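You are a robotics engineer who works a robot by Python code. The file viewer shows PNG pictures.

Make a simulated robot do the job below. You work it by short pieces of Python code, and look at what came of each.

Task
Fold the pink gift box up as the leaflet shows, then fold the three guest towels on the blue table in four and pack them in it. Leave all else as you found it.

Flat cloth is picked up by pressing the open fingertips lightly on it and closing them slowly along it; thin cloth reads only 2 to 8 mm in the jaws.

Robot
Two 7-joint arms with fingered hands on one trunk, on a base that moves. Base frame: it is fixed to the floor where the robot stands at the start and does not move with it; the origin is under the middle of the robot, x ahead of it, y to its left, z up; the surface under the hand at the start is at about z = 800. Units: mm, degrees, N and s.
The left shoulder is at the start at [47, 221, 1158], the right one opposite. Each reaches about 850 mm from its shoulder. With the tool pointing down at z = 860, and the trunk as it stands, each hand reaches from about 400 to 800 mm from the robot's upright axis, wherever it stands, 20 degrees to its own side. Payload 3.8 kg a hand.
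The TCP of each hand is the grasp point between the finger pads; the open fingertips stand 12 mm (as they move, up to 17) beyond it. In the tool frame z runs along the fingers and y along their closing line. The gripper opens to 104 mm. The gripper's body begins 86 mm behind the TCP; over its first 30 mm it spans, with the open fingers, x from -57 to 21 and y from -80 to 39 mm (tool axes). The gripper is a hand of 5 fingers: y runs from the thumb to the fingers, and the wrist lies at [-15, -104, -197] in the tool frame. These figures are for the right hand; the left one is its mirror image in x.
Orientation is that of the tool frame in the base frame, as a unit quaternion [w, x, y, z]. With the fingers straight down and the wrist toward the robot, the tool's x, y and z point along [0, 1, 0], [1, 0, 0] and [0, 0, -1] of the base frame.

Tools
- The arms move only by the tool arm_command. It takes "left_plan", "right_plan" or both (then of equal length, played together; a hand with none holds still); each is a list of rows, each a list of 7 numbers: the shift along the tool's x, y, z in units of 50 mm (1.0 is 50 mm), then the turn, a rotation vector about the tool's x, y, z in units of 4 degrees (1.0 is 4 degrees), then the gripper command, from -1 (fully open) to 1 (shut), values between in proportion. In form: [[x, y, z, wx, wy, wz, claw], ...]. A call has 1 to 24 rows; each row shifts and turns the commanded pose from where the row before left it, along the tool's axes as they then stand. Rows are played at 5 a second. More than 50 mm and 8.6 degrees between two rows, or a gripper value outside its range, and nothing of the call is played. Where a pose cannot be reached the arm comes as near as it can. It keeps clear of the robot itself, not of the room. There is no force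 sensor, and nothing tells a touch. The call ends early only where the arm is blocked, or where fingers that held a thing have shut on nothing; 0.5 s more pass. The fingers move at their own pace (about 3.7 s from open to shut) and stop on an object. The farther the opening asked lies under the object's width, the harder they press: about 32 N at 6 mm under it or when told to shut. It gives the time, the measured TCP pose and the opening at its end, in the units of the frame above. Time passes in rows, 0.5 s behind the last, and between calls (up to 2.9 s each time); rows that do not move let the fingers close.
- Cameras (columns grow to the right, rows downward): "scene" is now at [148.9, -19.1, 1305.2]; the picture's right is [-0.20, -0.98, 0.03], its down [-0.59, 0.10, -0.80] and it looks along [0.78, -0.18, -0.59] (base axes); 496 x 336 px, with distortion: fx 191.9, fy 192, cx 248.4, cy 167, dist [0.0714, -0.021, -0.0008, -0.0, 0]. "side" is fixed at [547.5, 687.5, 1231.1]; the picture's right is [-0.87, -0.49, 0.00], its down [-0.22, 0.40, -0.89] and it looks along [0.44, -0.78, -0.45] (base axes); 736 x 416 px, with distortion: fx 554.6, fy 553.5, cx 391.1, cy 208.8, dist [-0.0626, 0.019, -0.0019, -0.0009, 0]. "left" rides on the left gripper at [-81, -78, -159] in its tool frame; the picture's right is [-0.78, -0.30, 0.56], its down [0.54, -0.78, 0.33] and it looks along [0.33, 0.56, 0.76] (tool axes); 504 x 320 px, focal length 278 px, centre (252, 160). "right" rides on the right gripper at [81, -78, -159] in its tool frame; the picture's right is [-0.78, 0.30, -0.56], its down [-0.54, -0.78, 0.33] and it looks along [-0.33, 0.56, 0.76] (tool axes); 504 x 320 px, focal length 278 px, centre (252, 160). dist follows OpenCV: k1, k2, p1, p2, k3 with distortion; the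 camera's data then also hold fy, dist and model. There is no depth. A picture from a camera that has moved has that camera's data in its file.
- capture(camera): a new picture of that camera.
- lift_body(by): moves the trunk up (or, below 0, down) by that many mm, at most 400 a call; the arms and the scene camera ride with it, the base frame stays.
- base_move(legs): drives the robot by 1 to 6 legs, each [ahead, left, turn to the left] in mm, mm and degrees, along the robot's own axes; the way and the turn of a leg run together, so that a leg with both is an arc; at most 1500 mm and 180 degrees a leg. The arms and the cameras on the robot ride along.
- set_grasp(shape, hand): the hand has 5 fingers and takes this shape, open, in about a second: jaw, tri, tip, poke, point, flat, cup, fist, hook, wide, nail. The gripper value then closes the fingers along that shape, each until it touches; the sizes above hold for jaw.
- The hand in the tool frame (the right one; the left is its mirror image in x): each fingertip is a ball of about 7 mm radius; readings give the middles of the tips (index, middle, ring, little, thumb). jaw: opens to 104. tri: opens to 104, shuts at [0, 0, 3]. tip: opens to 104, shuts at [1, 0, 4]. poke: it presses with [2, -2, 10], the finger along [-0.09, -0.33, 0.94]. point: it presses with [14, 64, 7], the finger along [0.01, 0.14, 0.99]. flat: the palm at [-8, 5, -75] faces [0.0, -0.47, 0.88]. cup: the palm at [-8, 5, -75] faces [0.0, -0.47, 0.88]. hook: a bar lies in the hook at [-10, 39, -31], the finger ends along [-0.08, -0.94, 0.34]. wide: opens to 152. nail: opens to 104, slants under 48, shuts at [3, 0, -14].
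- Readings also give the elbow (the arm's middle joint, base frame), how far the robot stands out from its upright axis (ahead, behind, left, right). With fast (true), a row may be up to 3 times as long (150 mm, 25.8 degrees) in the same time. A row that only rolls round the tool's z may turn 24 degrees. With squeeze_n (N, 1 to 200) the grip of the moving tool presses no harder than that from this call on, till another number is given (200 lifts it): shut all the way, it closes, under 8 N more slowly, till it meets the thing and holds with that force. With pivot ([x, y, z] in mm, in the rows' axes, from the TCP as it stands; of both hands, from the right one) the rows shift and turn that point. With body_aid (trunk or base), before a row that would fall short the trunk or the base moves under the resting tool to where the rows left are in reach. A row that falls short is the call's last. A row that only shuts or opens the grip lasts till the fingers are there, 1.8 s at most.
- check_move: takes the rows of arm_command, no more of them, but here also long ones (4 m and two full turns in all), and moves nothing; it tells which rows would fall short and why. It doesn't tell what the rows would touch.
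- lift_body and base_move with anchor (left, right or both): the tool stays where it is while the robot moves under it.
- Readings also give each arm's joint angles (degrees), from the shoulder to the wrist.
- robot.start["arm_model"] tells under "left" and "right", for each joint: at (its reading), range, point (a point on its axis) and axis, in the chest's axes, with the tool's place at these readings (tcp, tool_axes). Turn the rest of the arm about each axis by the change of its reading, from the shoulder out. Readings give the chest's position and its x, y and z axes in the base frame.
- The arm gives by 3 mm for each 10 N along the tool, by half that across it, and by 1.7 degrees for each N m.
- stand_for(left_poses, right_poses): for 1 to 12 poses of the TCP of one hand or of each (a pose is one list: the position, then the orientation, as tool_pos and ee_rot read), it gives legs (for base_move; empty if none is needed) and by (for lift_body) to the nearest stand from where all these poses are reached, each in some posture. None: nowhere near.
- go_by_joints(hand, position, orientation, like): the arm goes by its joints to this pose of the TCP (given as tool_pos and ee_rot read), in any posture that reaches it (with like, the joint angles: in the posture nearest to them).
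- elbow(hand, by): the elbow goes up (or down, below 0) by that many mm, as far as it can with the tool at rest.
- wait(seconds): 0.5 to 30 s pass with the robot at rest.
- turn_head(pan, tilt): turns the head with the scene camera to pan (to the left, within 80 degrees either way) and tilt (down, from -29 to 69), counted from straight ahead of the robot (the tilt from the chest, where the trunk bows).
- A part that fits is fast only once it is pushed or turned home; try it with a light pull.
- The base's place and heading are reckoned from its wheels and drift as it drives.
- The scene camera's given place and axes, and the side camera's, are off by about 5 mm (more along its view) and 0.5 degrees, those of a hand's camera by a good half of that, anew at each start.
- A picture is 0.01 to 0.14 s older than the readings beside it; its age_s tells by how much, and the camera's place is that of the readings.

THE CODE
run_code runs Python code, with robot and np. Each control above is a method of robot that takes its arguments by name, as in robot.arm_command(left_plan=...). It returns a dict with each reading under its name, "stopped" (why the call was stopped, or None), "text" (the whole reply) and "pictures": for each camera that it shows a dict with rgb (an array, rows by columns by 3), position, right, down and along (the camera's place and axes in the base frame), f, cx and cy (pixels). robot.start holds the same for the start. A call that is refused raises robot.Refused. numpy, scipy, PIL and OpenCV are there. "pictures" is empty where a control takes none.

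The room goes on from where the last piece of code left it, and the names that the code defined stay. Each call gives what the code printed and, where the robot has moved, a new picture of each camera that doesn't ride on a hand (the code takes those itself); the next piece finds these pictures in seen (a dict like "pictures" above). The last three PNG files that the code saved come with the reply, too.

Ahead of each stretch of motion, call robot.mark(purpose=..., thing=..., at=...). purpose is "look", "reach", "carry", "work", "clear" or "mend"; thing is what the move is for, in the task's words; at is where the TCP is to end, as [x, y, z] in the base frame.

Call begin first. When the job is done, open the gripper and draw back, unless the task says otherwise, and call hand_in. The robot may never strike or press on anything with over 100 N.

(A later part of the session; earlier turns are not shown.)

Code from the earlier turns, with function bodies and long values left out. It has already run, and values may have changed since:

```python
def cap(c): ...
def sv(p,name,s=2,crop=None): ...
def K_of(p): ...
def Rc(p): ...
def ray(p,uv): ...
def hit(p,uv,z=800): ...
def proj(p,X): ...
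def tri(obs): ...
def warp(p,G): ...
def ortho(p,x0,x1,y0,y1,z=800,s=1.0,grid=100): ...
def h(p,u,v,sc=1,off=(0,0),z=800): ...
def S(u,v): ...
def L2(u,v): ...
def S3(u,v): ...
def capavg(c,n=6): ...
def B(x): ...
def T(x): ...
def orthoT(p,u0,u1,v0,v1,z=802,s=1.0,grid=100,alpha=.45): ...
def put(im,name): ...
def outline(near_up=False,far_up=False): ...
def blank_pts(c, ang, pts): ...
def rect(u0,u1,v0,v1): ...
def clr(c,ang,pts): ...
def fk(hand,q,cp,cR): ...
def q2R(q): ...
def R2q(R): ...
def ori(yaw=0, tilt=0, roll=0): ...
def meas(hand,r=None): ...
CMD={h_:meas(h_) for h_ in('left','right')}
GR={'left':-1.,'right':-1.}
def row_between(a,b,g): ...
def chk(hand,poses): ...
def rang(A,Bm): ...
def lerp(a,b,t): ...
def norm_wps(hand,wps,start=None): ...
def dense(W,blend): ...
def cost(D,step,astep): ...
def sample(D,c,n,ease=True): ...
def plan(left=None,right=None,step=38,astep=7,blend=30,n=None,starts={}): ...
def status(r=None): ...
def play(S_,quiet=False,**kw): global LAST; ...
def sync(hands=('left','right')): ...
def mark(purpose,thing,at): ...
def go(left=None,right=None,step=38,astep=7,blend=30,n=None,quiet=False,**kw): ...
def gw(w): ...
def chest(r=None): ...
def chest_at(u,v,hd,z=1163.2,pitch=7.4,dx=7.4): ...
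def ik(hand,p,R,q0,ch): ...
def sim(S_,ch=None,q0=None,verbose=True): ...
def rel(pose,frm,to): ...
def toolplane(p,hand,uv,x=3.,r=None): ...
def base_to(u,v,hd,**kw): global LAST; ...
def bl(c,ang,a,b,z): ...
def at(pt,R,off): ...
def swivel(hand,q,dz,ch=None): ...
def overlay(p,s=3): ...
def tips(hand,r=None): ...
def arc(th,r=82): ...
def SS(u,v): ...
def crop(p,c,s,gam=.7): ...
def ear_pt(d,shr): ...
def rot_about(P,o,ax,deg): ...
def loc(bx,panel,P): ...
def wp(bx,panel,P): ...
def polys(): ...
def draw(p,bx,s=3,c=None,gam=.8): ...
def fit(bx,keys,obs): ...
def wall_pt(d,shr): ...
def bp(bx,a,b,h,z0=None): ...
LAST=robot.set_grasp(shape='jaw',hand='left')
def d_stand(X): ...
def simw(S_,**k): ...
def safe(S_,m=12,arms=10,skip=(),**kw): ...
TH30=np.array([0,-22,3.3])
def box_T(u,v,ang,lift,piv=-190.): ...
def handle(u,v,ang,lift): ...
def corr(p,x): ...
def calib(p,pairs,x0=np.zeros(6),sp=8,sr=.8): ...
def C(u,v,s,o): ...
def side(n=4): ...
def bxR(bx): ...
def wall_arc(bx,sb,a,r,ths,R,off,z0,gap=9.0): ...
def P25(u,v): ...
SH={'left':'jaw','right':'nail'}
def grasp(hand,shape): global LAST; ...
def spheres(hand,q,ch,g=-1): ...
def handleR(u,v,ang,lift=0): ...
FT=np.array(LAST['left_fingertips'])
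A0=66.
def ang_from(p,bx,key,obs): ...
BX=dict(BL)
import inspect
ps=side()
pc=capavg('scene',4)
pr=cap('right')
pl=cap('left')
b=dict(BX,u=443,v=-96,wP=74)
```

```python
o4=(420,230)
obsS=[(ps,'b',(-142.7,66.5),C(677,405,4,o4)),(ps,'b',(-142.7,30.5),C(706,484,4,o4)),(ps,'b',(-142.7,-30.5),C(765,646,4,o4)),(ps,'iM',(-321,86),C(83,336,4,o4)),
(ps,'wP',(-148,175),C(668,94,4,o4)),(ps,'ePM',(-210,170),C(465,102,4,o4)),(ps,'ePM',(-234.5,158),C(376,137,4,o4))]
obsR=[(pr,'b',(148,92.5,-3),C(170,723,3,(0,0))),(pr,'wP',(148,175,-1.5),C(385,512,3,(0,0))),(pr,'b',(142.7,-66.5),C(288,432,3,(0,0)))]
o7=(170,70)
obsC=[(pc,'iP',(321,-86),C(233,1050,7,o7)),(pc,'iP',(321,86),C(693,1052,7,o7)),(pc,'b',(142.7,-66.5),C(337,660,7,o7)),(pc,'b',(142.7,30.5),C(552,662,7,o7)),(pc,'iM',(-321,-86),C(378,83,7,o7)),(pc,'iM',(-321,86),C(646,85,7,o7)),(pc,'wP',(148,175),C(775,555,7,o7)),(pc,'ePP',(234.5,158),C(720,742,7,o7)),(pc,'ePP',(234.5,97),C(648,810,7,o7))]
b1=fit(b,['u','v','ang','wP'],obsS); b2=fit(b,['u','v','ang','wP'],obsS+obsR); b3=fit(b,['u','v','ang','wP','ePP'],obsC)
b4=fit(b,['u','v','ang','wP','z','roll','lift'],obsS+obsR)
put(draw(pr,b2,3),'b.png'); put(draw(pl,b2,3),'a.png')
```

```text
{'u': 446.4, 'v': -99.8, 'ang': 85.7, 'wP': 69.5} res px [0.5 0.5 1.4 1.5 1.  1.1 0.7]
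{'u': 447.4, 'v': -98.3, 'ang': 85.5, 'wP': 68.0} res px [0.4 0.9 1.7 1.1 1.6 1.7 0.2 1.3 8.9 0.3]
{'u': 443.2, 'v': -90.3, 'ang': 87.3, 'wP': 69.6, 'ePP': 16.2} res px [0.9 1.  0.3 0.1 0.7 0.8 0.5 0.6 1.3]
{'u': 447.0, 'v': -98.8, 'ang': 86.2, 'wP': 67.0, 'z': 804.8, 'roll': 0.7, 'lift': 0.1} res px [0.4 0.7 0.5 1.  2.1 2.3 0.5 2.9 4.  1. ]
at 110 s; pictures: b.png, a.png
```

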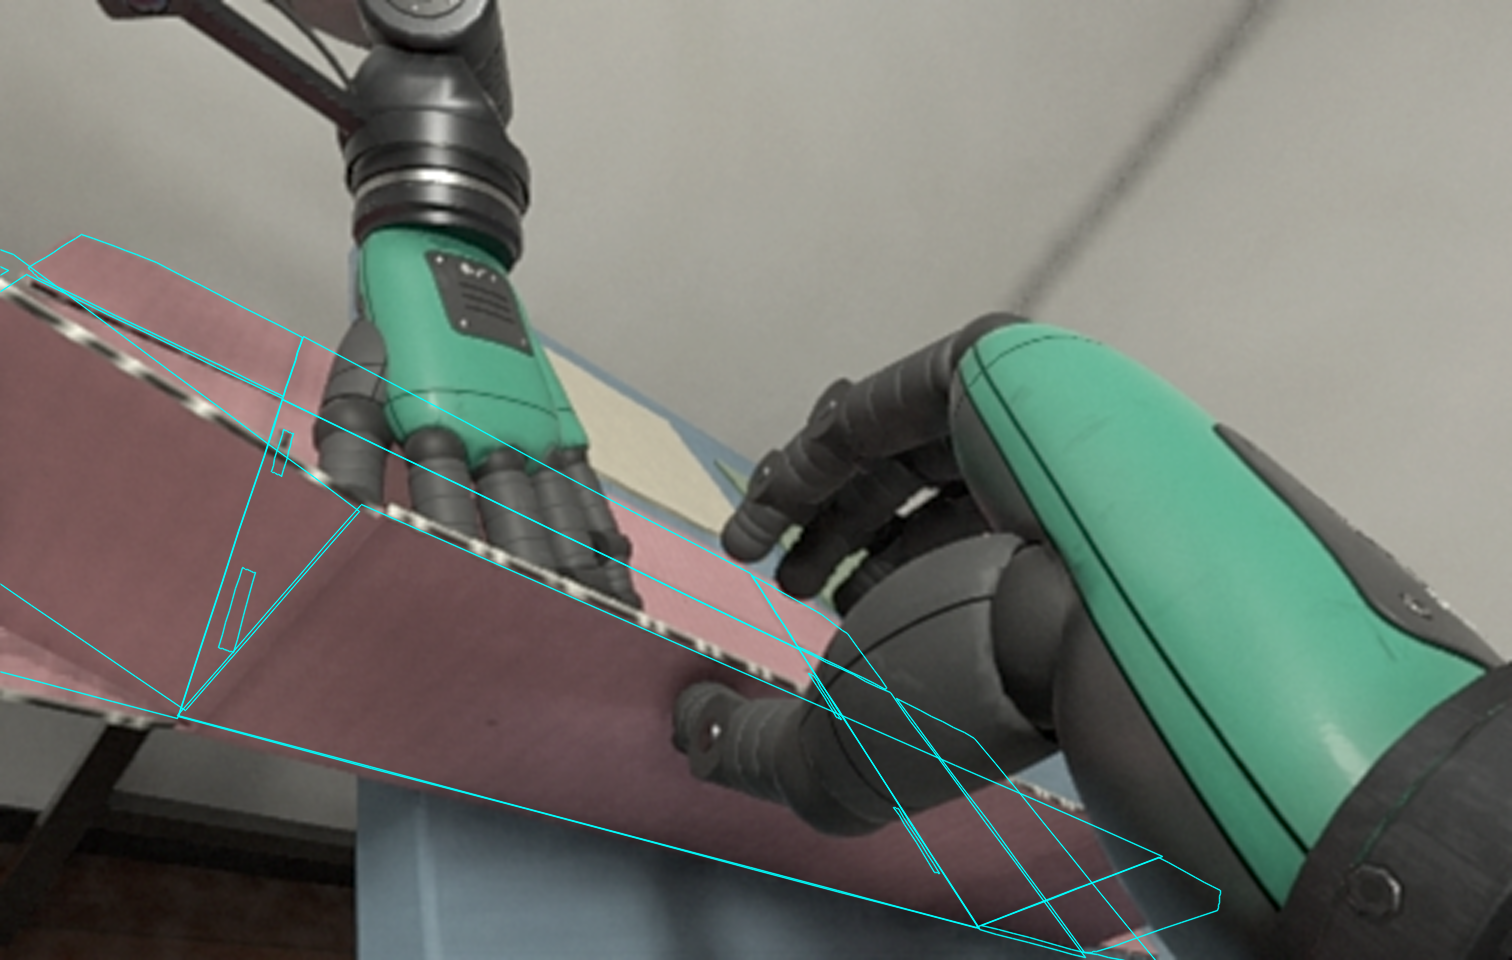

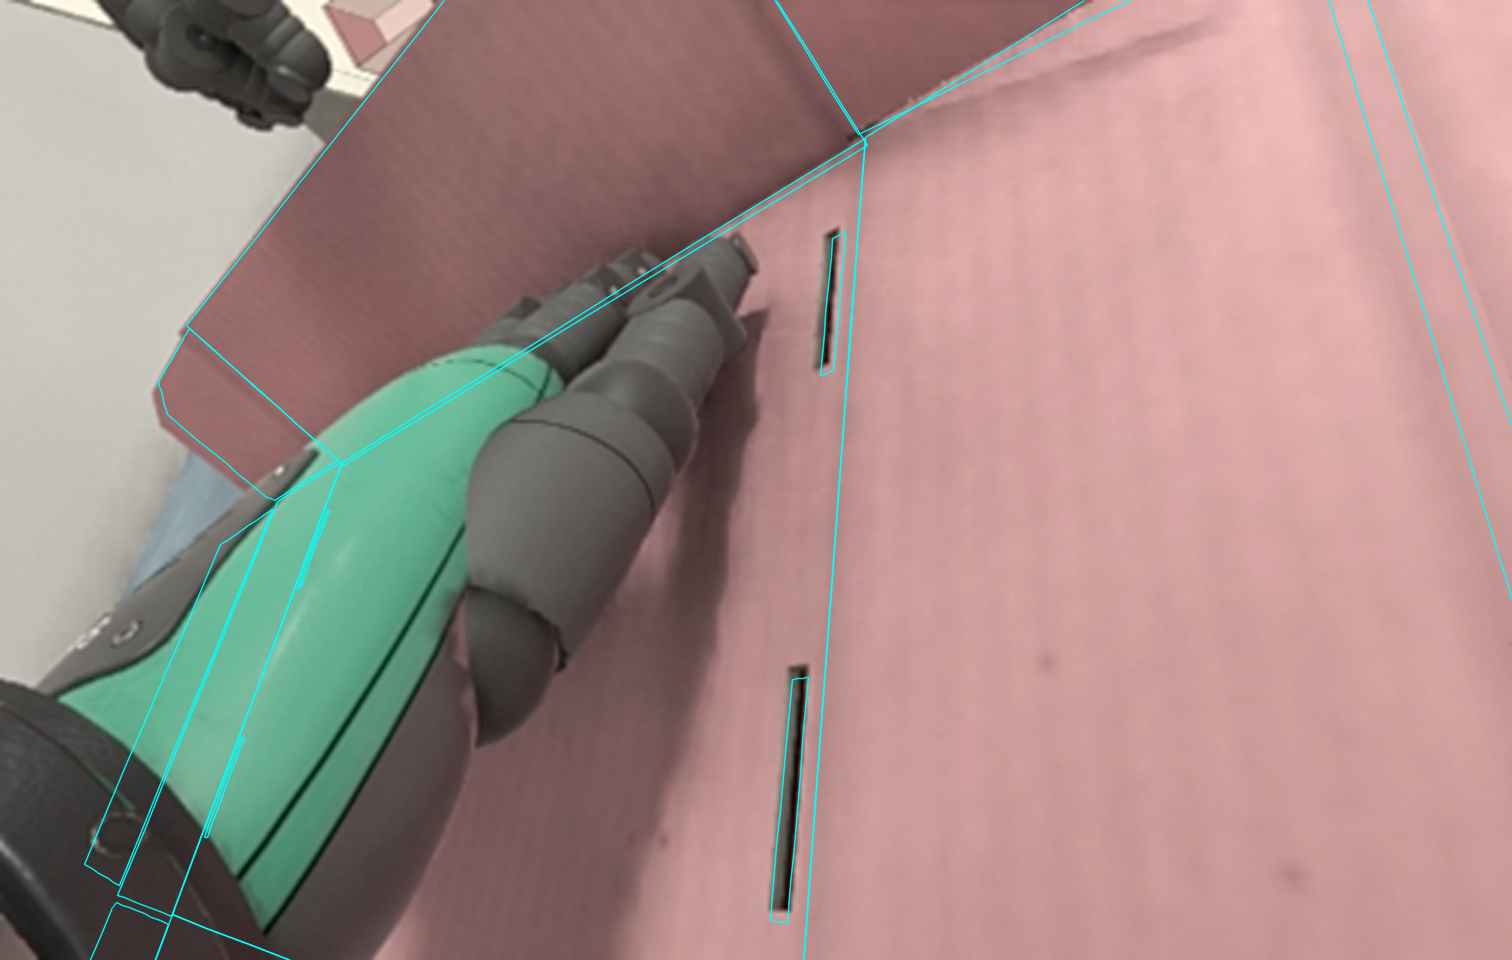

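```python
BX=dict(BX,u=447,v=-98.5,ang=86.2,wP=69,ePP=17)
mark('clear','pink gift box, right long wall',CMD['right'][0])
go(right=[(None,None,gw(84))],n=5)
print(LAST['right_fingertips'], LAST['left_fingertips'])
ps=side(); pc=capavg('scene',4); pr=cap('right'); pl=cap('left')
put(draw(pr,BX,2),'b.png'); put(draw(ps,BX,4,(420,230,736,416)),'a.png')
```

```text
NOTE ["right joints allow a turn about the tool's z of: [40.0, -100.0]"]
left tcp [344.1 -81.4 773.6] err [-0.1 -0.1  2.3] 0.6 w 0.0 elb [  9. 210. 929.] q [38, 20, -38, 84, 60, -58, -45]
right tcp [ 378.2 -209.   883.9] err [-0.8 -0.2  0.2] 0.1 w 84.8 elb [   6. -486.  983.] q [45, 39, -40, 73, 131, -56, -86]
[[5.7, 48.9, 4.2], [-10.7, 49.3, 4.4], [-28.0, 49.5, 0.1], [-41.6, 46.1, -14.2], [0.2, -49.8, 2.8]] [[-11.9, 96.9, -25.3], [9.6, 107.3, -21.6], [32.5, 97.7, -24.1], [55.0, 75.1, -37.2], [-40.2, 56.6, -47.0]]
at 113 s; pictures: scene, side, b.png, a.png
```

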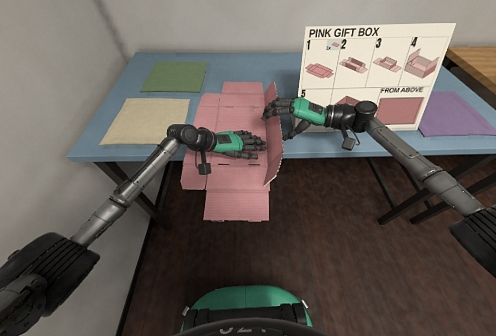

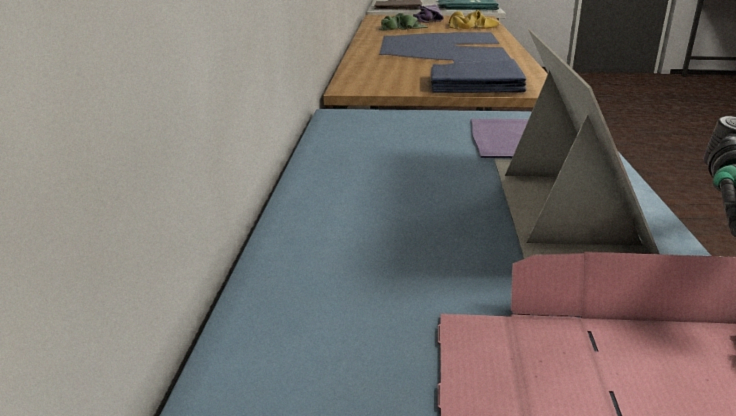

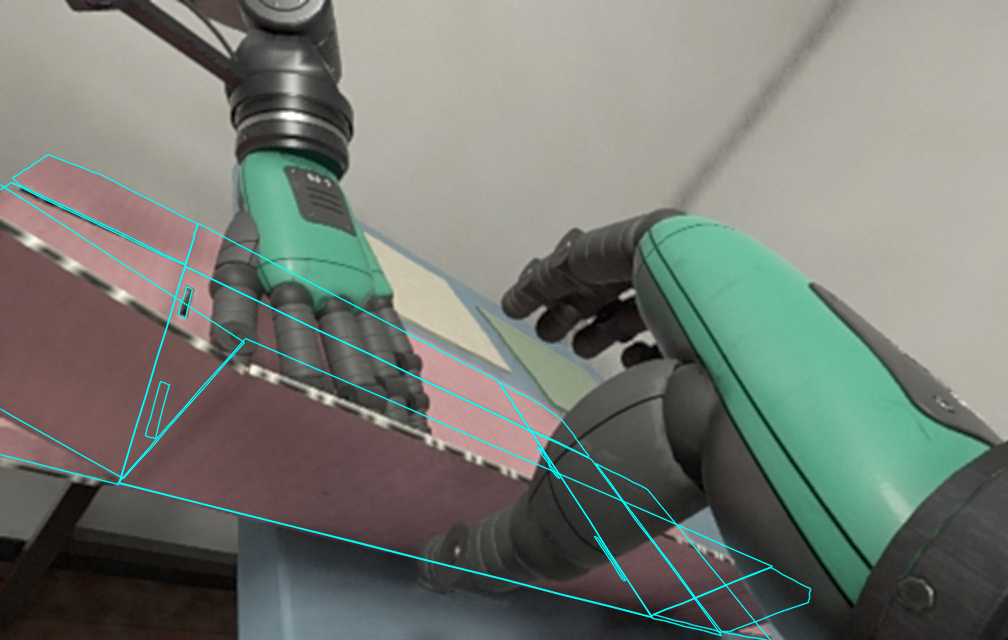

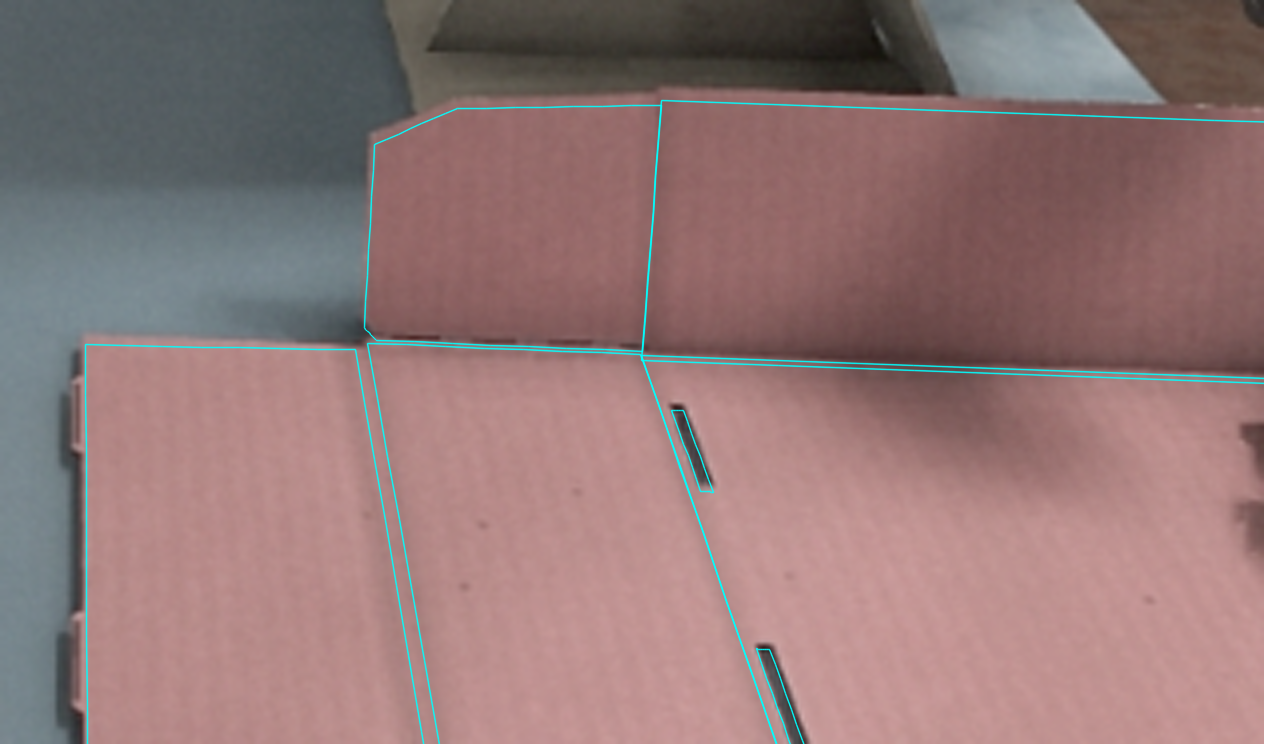

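```python
obsR=[(pr,'b',(148,92.5,-3),C(113,482,2,(0,0))),(pr,'wP',(148,175,-1.5),C(248,371,2,(0,0))),(pr,'b',(142.7,-66.5),C(192,288,2,(0,0))),(pr,'b',(142.7,-30.5),C(185,319,2,(0,0)))]
b2=fit(BX,['u','v','wP'],obsR)
put(draw(pr,b2,3),'b.png'); put(draw(pl,b2,3),'a.png'); put(draw(pc,dict(b2,u=443,v=-90.3,ang=87.3),7,(170,70,310,230)),'c.png'); print(tips('right'))
```

```text
{'u': 448.8, 'v': -96.9, 'wP': 62.6} res px [4.9 3.2 0.3 1.3]
[[ 384.6 -171.   914.8]
 [ 400.3 -175.6  914.9]
 [ 415.9 -183.6  918.1]
 [ 425.1 -199.6  926.1]
 [ 367.6 -241.1  847.3]]
at 113 s; pictures: b.png, a.png, c.png
```

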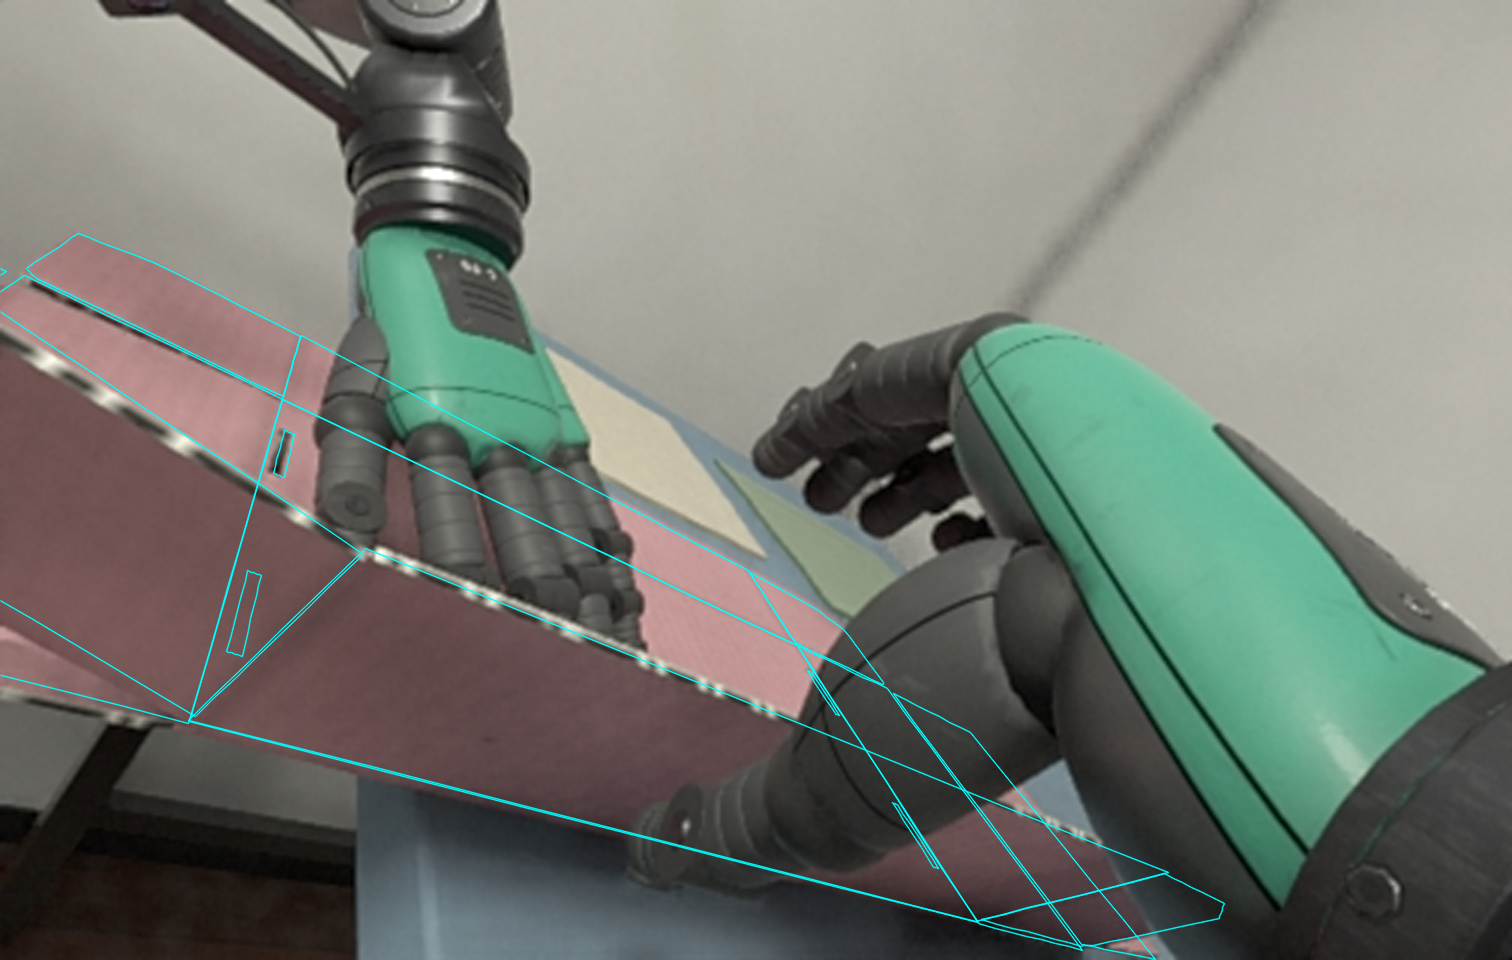

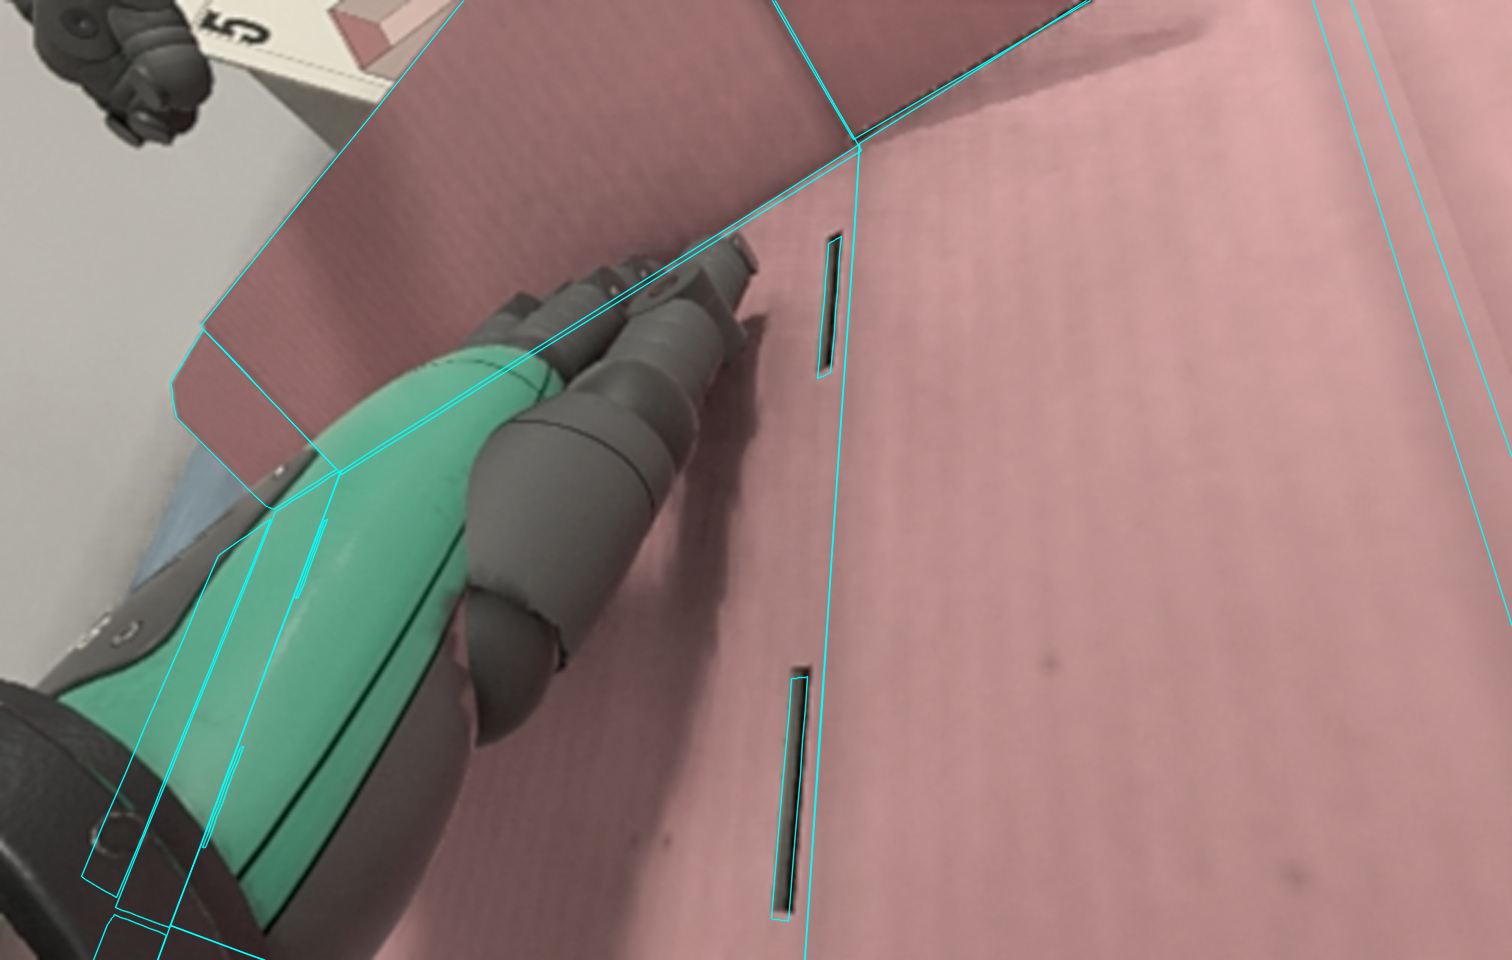

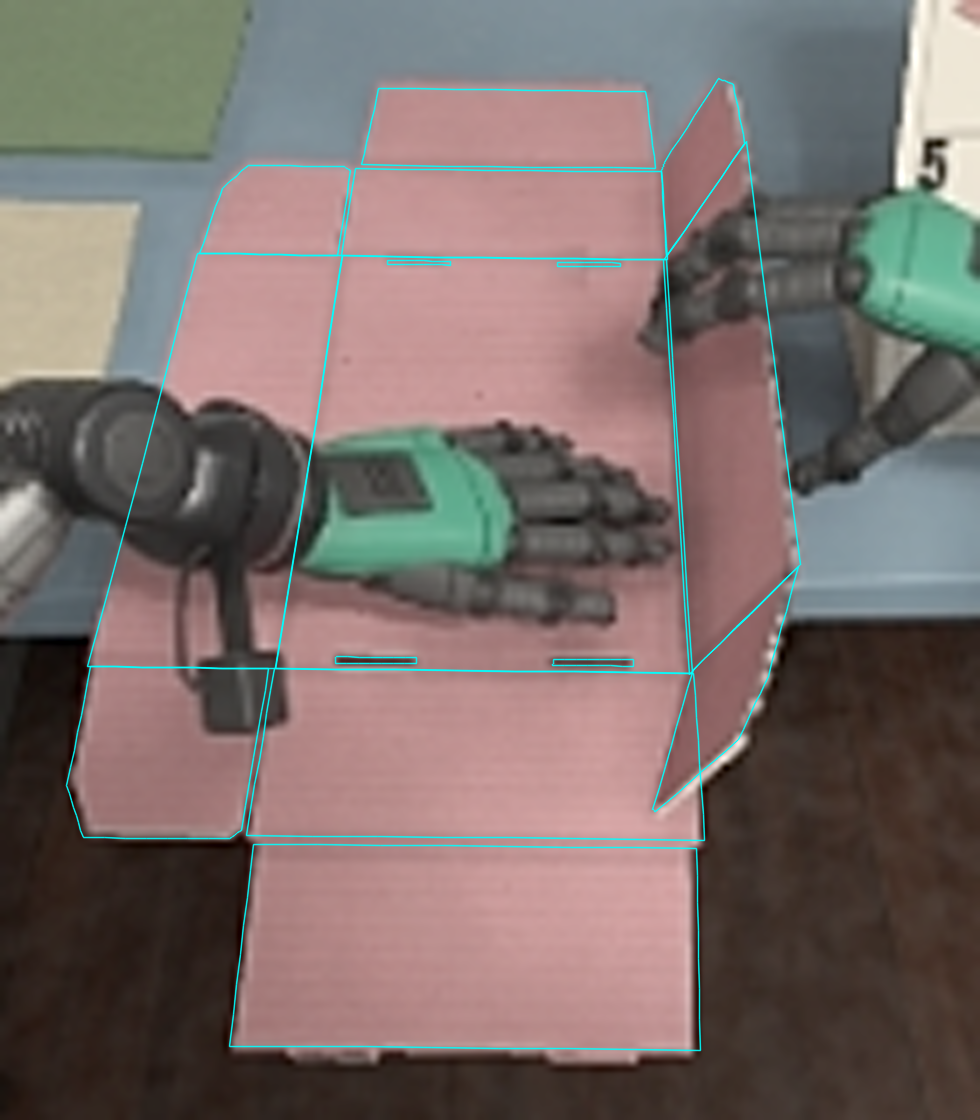

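```python
BX=dict(BX,u=448,v=-97.5,ang=86.2,wP=62.5)
eb=bxR(BX)[1]; ea=bxR(BX)[0]
pL,RLf=CMD['left']
Lw=[(pL+[0,0,12]-eb*10,RLf),(pL+[0,0,12]-eb*95,RLf),(pL+[0,0,-6]-eb*102,RLf)]
Rr=ori(72,44)
Rw0=wall_arc(BX,1,A0,68,[60],Rr,TH30,800)[0]
S_=plan(left=Lw,right=[(Rw0[0],Rw0[1],gw(30))],blend=12,n=7)
mark('reach','pink gift box, right long wall',Rw0[0])
safe(S_)
Rt=lambda t: ori(72,44-9*np.clip((t-90)/80,0,1))
W_=wall_arc(BX,1,A0,68,[75,90,105,120,133,145],Rt,TH30,800)
mark('work','pink gift box, right long wall',W_[-1][0])
safe(plan(right=W_,step=18,blend=8))
print(LAST['right_fingertips'][4], tips('left'))
pr=cap('right'); pl=cap('left'); pc=capavg('scene',4)
b=dict(BX,wP=145)
put(draw(pr,b,2),'b.png'); put(draw(pl,b,2),'a.png')
```

```text
{'left table': 31}
NOTE ["left joints allow a turn about the tool's z of: [130.0, -130.0]", "right joints allow a turn about the tool's z of: [50.0, -100.0]"]
left tcp [350.7  18.9 770.6] err [-0.2 -1.6  5.3] 1.3 w 0.0 elb [-11. 257. 938.] q [35, 30, -30, 84, 72, -61, -58]
right tcp [ 375.9 -214.2  873.9] err [-1.5  0.1  0.4] 0.2 w 32.2 elb [   5. -485.  980.] q [44, 39, -39, 72, 132, -56, -88]
{}
NOTE ["right joints allow a turn about the tool's z of: [30.0, -110.0]"]
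left tcp [351.3  20.1 771.7] err [ 0.3 -0.4  6.4] 1.5 w 0.0 elb [-11. 257. 939.] q [35, 30, -30, 84, 72, -61, -58]
right tcp [ 383.1 -122.5  866.9] err [-1.  -2.2  2.9] 0.4 w 31.7 elb [  35. -453.  985.] q [51, 32, -50, 74, 120, -46, -76]
[-1.2, -23.0, 2.5] [[366.  -70.5 812.5]
 [391.4 -72.9 813.2]
 [408.7 -56.5 816.7]
 [420.3 -26.  827.9]
 [323.9 -40.1 823.3]]
at 117 s; pictures: scene, side, b.png, a.png
```

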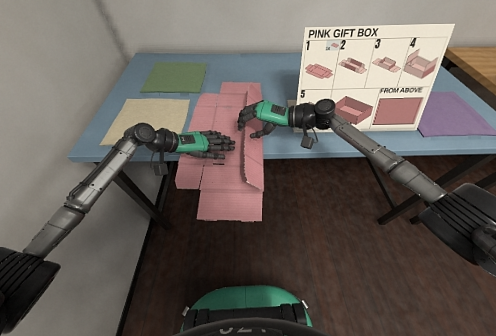

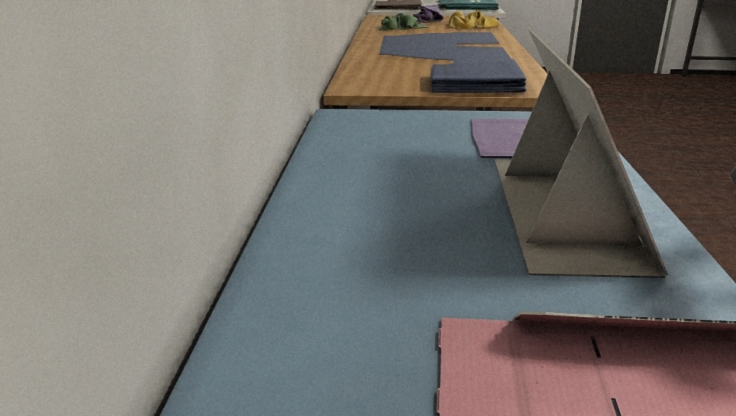

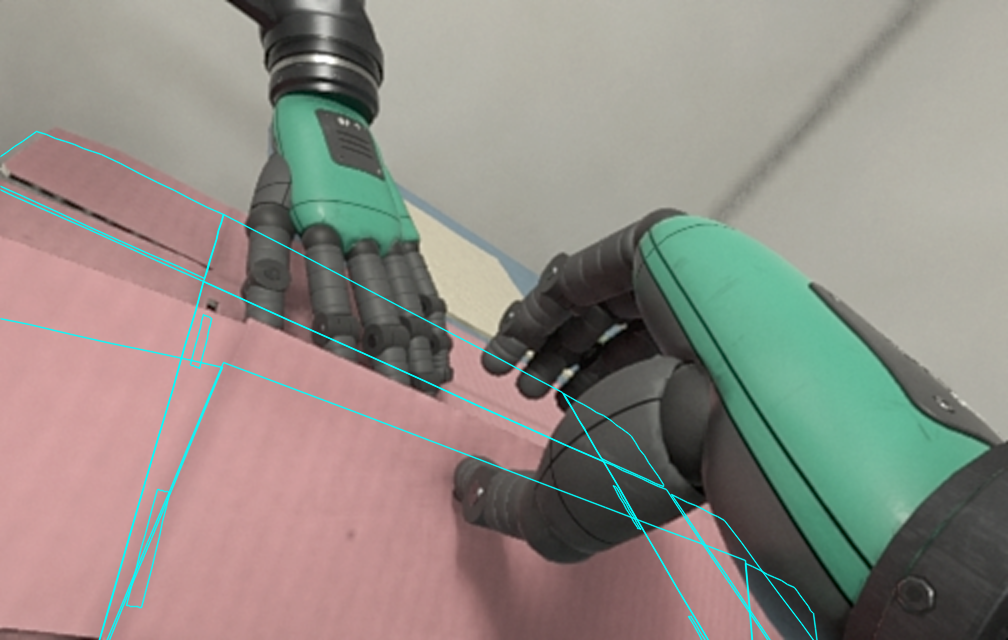

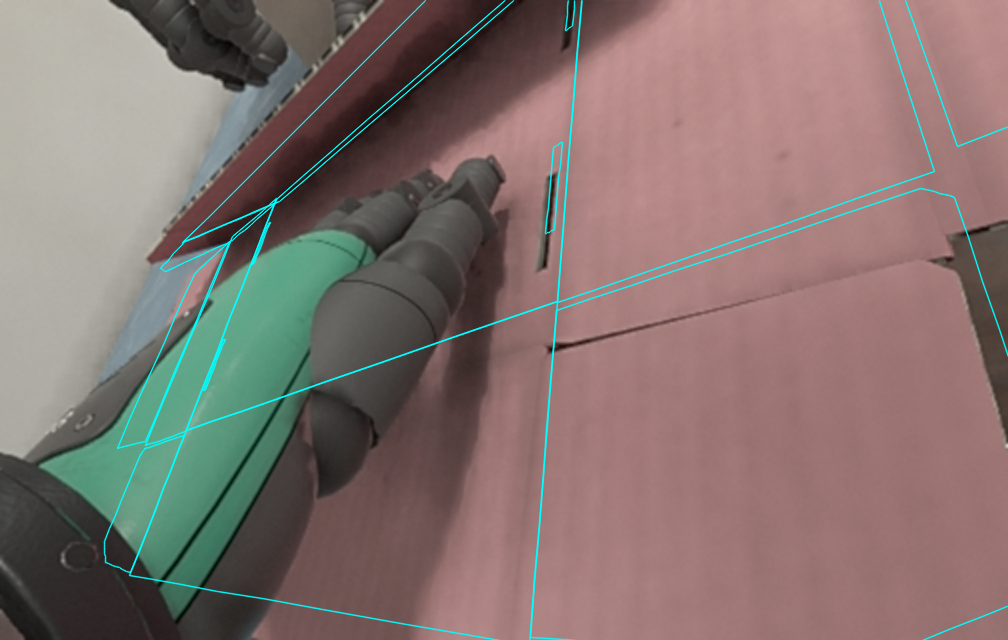

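```python
ps=side()
obsL=[(pl,'b',(142.7,-66.5),C(541,270,2,(0,0))),(pl,'b',(142.7,-30.5),C(553,174,2,(0,0))),(pl,'b',(142.7,30.5),C(565,47,2,(0,0))),(pl,'b',(148,-94),C(549,348,2,(0,0))),(pl,'eMP',(230.5,-95.5),C(928,260,2,(0,0)))]
obsR=[(pr,'wP',(148,175,-3),C(247,318,2,(0,0))),(pr,'b',(142.7,-66.5),C(214,298,2,(0,0)))]
obsS=[(ps,'b',(-142.7,66.5),(593.5,337)),(ps,'b',(-142.7,30.5),(598.5,357)),(ps,'iM',(-321,86),(442,318.5))]
b=fit(dict(BX,wP=135),['u','v','ang','wP'],obsL+obsR+obsS)
put(draw(pr,b,3),'b.png'); put(draw(pl,b,3),'a.png'); put(draw(ps,b,4,(420,230,736,416)),'c.png'); print(tips('right'))
```

```text
{'u': 448.3, 'v': -87.4, 'ang': 85.0, 'wP': 132.5} res px [1.3 0.4 1.8 1.  0.4 0.9 1.9 2.3 0.6 0.4]
[[ 382.7 -101.9  876.6]
 [ 399.5 -107.4  877.7]
 [ 414.  -113.7  881.4]
 [ 427.7 -124.3  891.9]
 [ 379.1 -138.8  850.9]]
at 117 s; pictures: b.png, a.png, c.png
```

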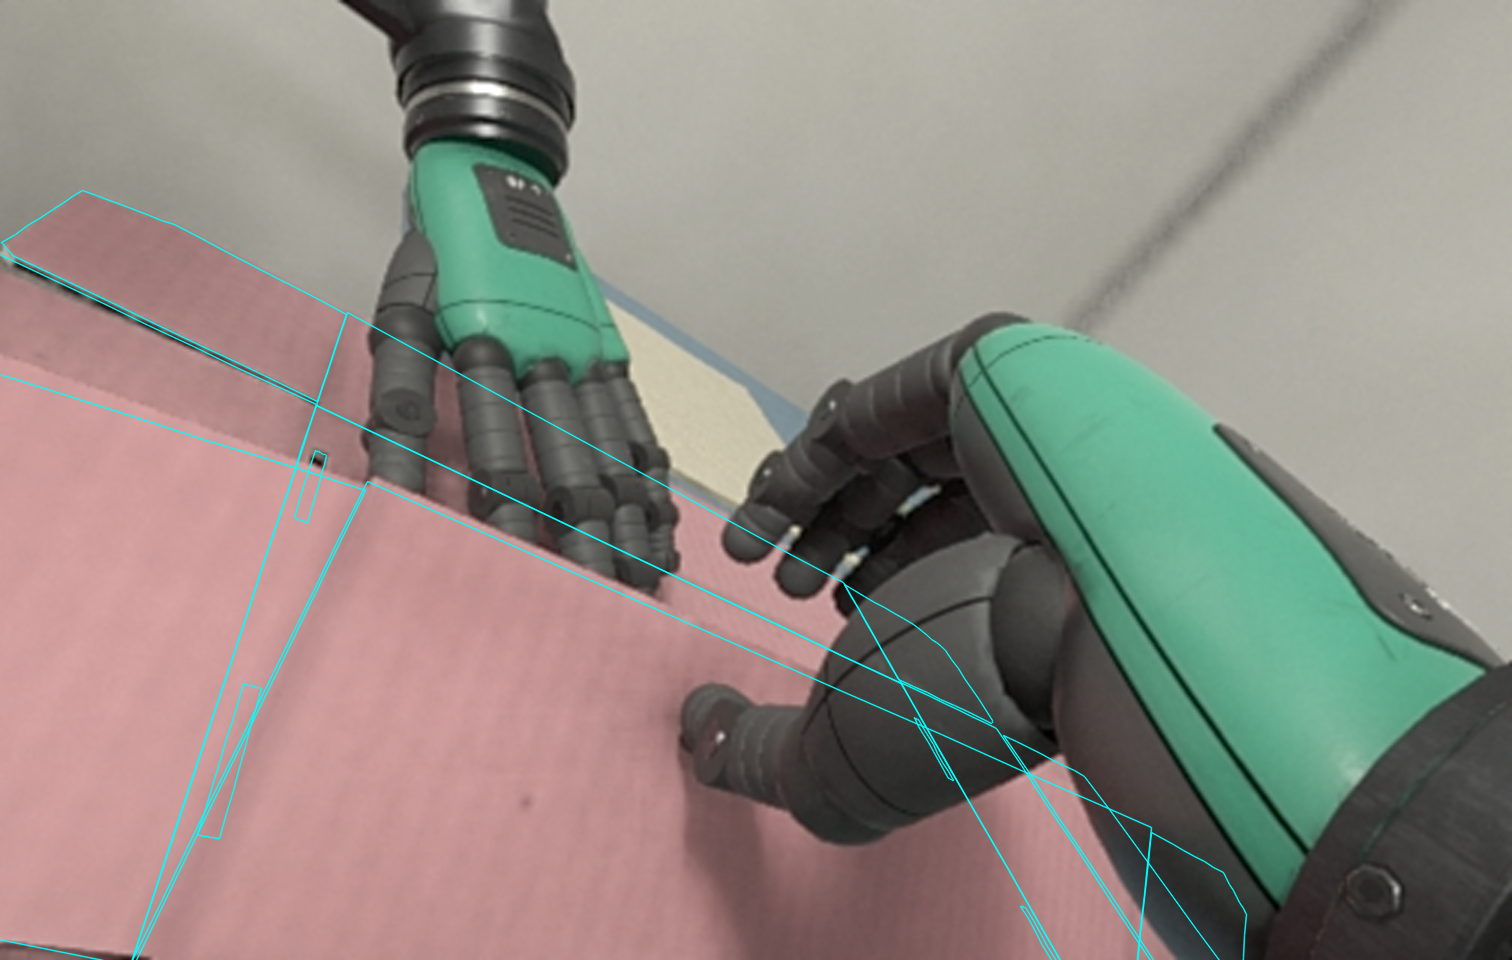

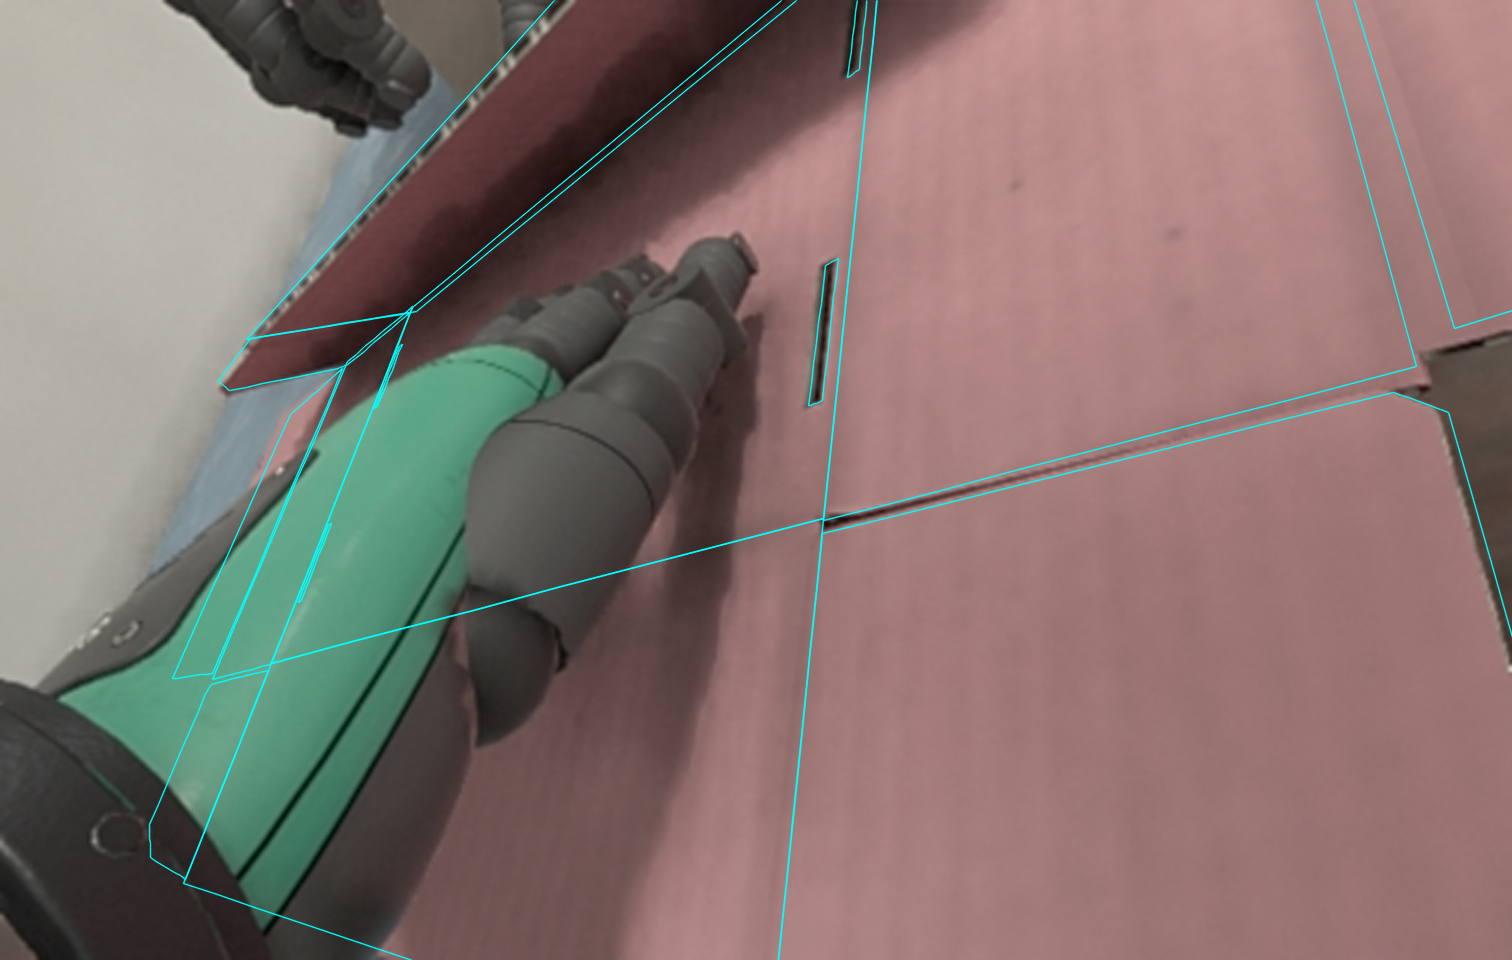

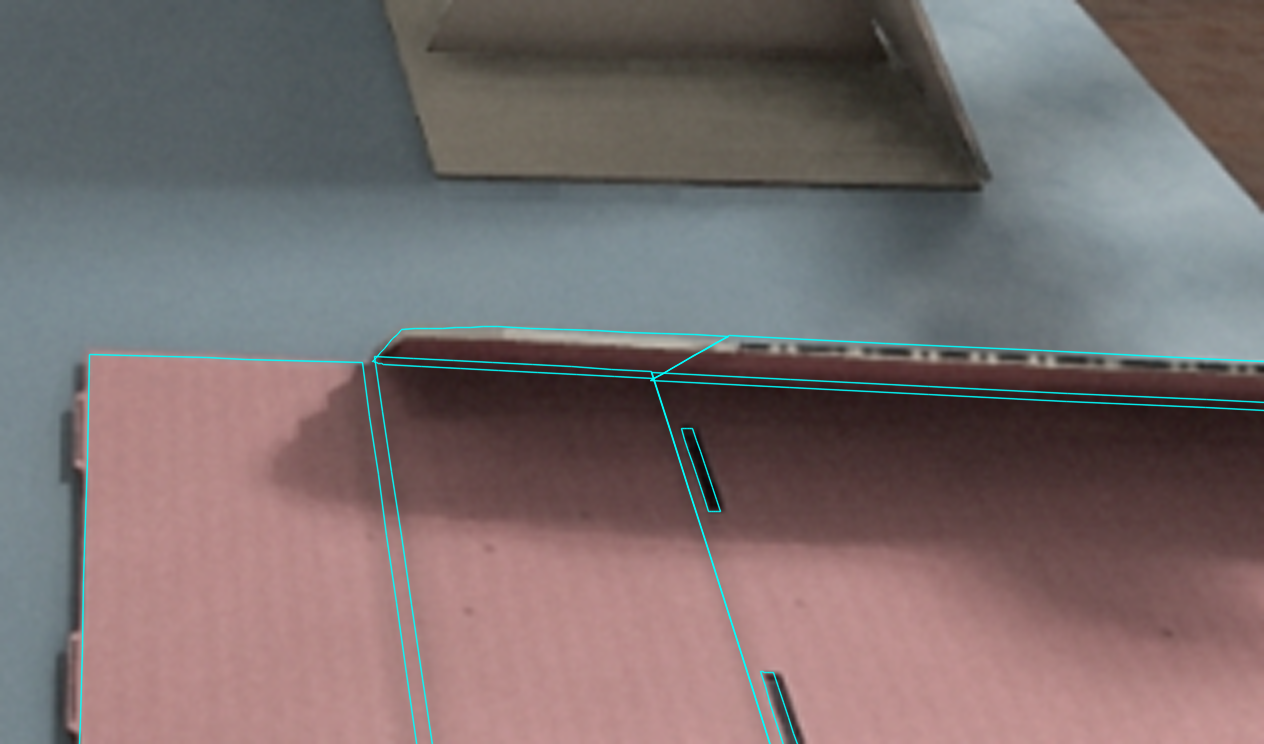

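```python
BX=dict(b,wP=134)
W_=wall_arc(BX,1,A0,64,[147],Rt,TH30,800)
print(W_[0][0]-CMD['right'][0])
mark('work','pink gift box, right long wall',W_[-1][0])
safe(plan(right=W_,step=8,blend=8))
print(LAST['right_fingertips'][4], tips('right')[4])
pr=cap('right'); pl=cap('left')
b=dict(BX,wP=145)
put(draw(pr,b,2),'b.png'); put(draw(pl,b,2),'a.png')
```

```text
[-0.60466057  9.84535729 -4.03106466]
{}
NOTE ["right joints allow a turn about the tool's z of: [20.0, -110.0]"]
left tcp [350.8  20.7 772.3] err [-0.2  0.2  7. ] 1.8 w 95.9 elb [-12. 258. 939.] q [35, 30, -30, 84, 72, -60, -58]
right tcp [ 383.1 -115.6  867.3] err [-0.4 -5.   7.4] 0.7 w 32.2 elb [  37. -450.  984.] q [52, 32, -50, 74, 119, -44, -75]
[-2.4, -25.5, 2.8] [ 379.7 -134.1  849.7]
at 118 s; pictures: scene, side, b.png, a.png
```

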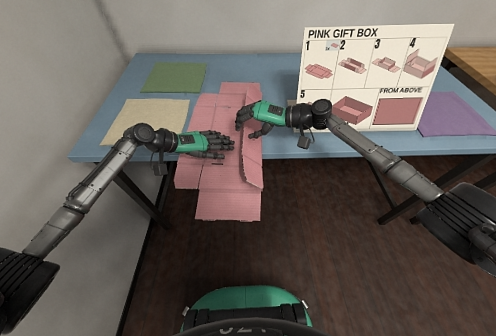

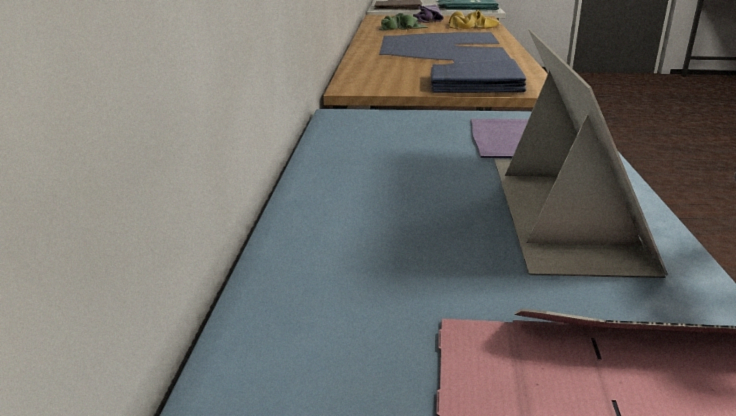

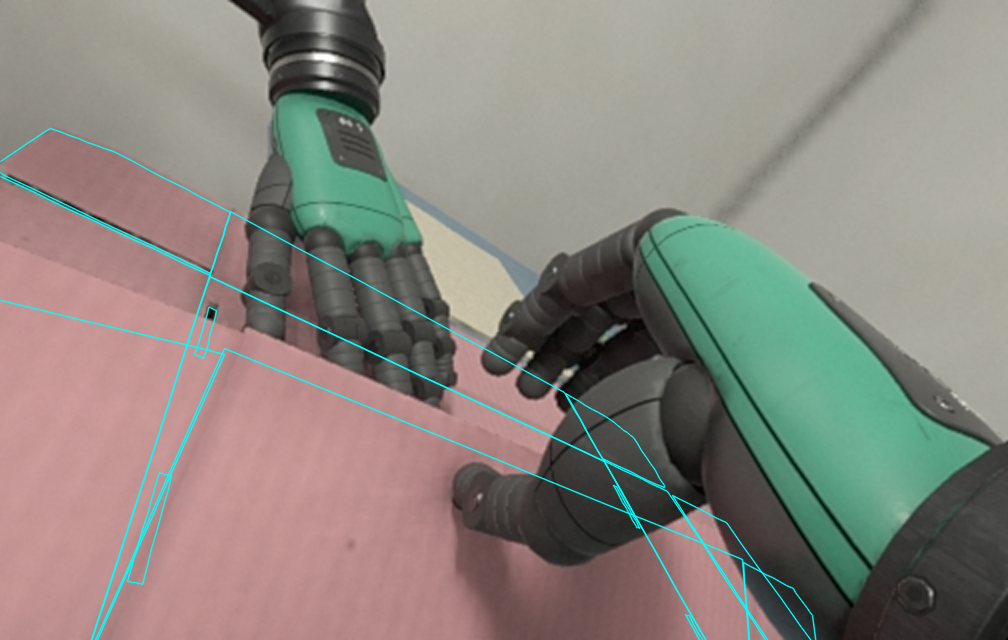

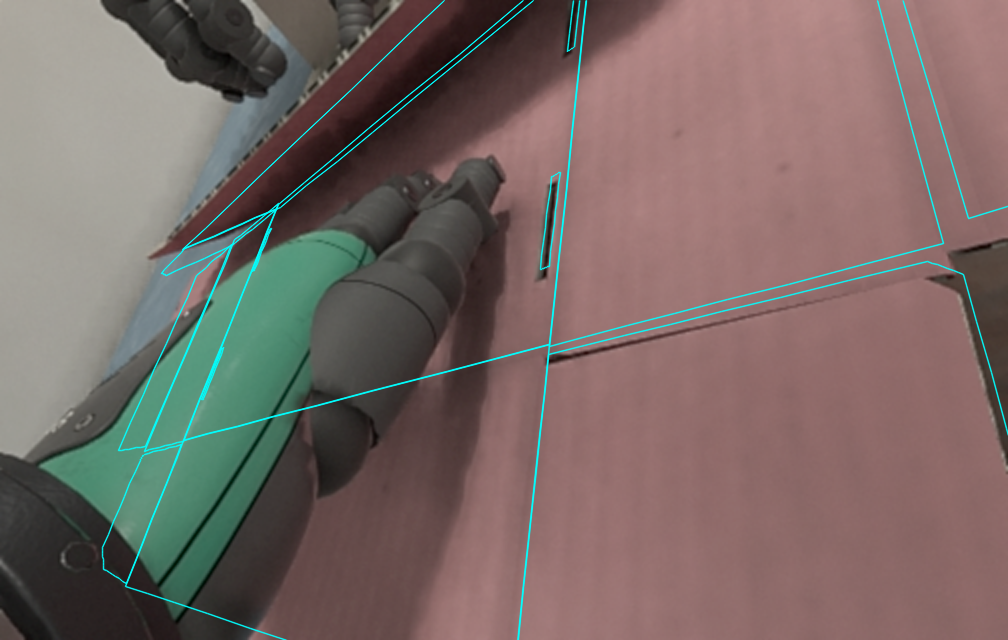

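```python
BX=dict(BX,v=-85.5,ang=84.8)
W_=wall_arc(BX,1,A0,64,[130,110,90,70,54],Rt,TH30,800)
mark('clear','pink gift box, right long wall',W_[-1][0])
safe(plan(right=W_,step=26,blend=8))
print(LAST['right_fingertips'][4], tips('right')[4])
pr=cap('right'); pl=cap('left'); ps=side(); pc=capavg('scene',4)
b=dict(BX,wP=63)
put(draw(pr,b,3),'b.png'); put(draw(pl,b,3),'a.png');put(draw(ps,b,4,(420,230,736,416)),'c.png')
```

```text
{}
NOTE ["right joints allow a turn about the tool's z of: [50.0, -100.0]"]
left tcp [351.5  21.9 772. ] err [0.5 1.4 6.7] 1.9 w 0.0 elb [-12. 259. 939.] q [35, 30, -30, 84, 72, -61, -58]
right tcp [ 373.1 -203.2  865.7] err [-1.2  0.2  0.1] 0.1 w 31.3 elb [   2. -480.  975.] q [43, 38, -39, 72, 131, -55, -88]
[1.1, -22.7, 3.2] [ 367.7 -216.3  847.6]
at 120 s; pictures: scene, side, b.png, a.png, c.png
```

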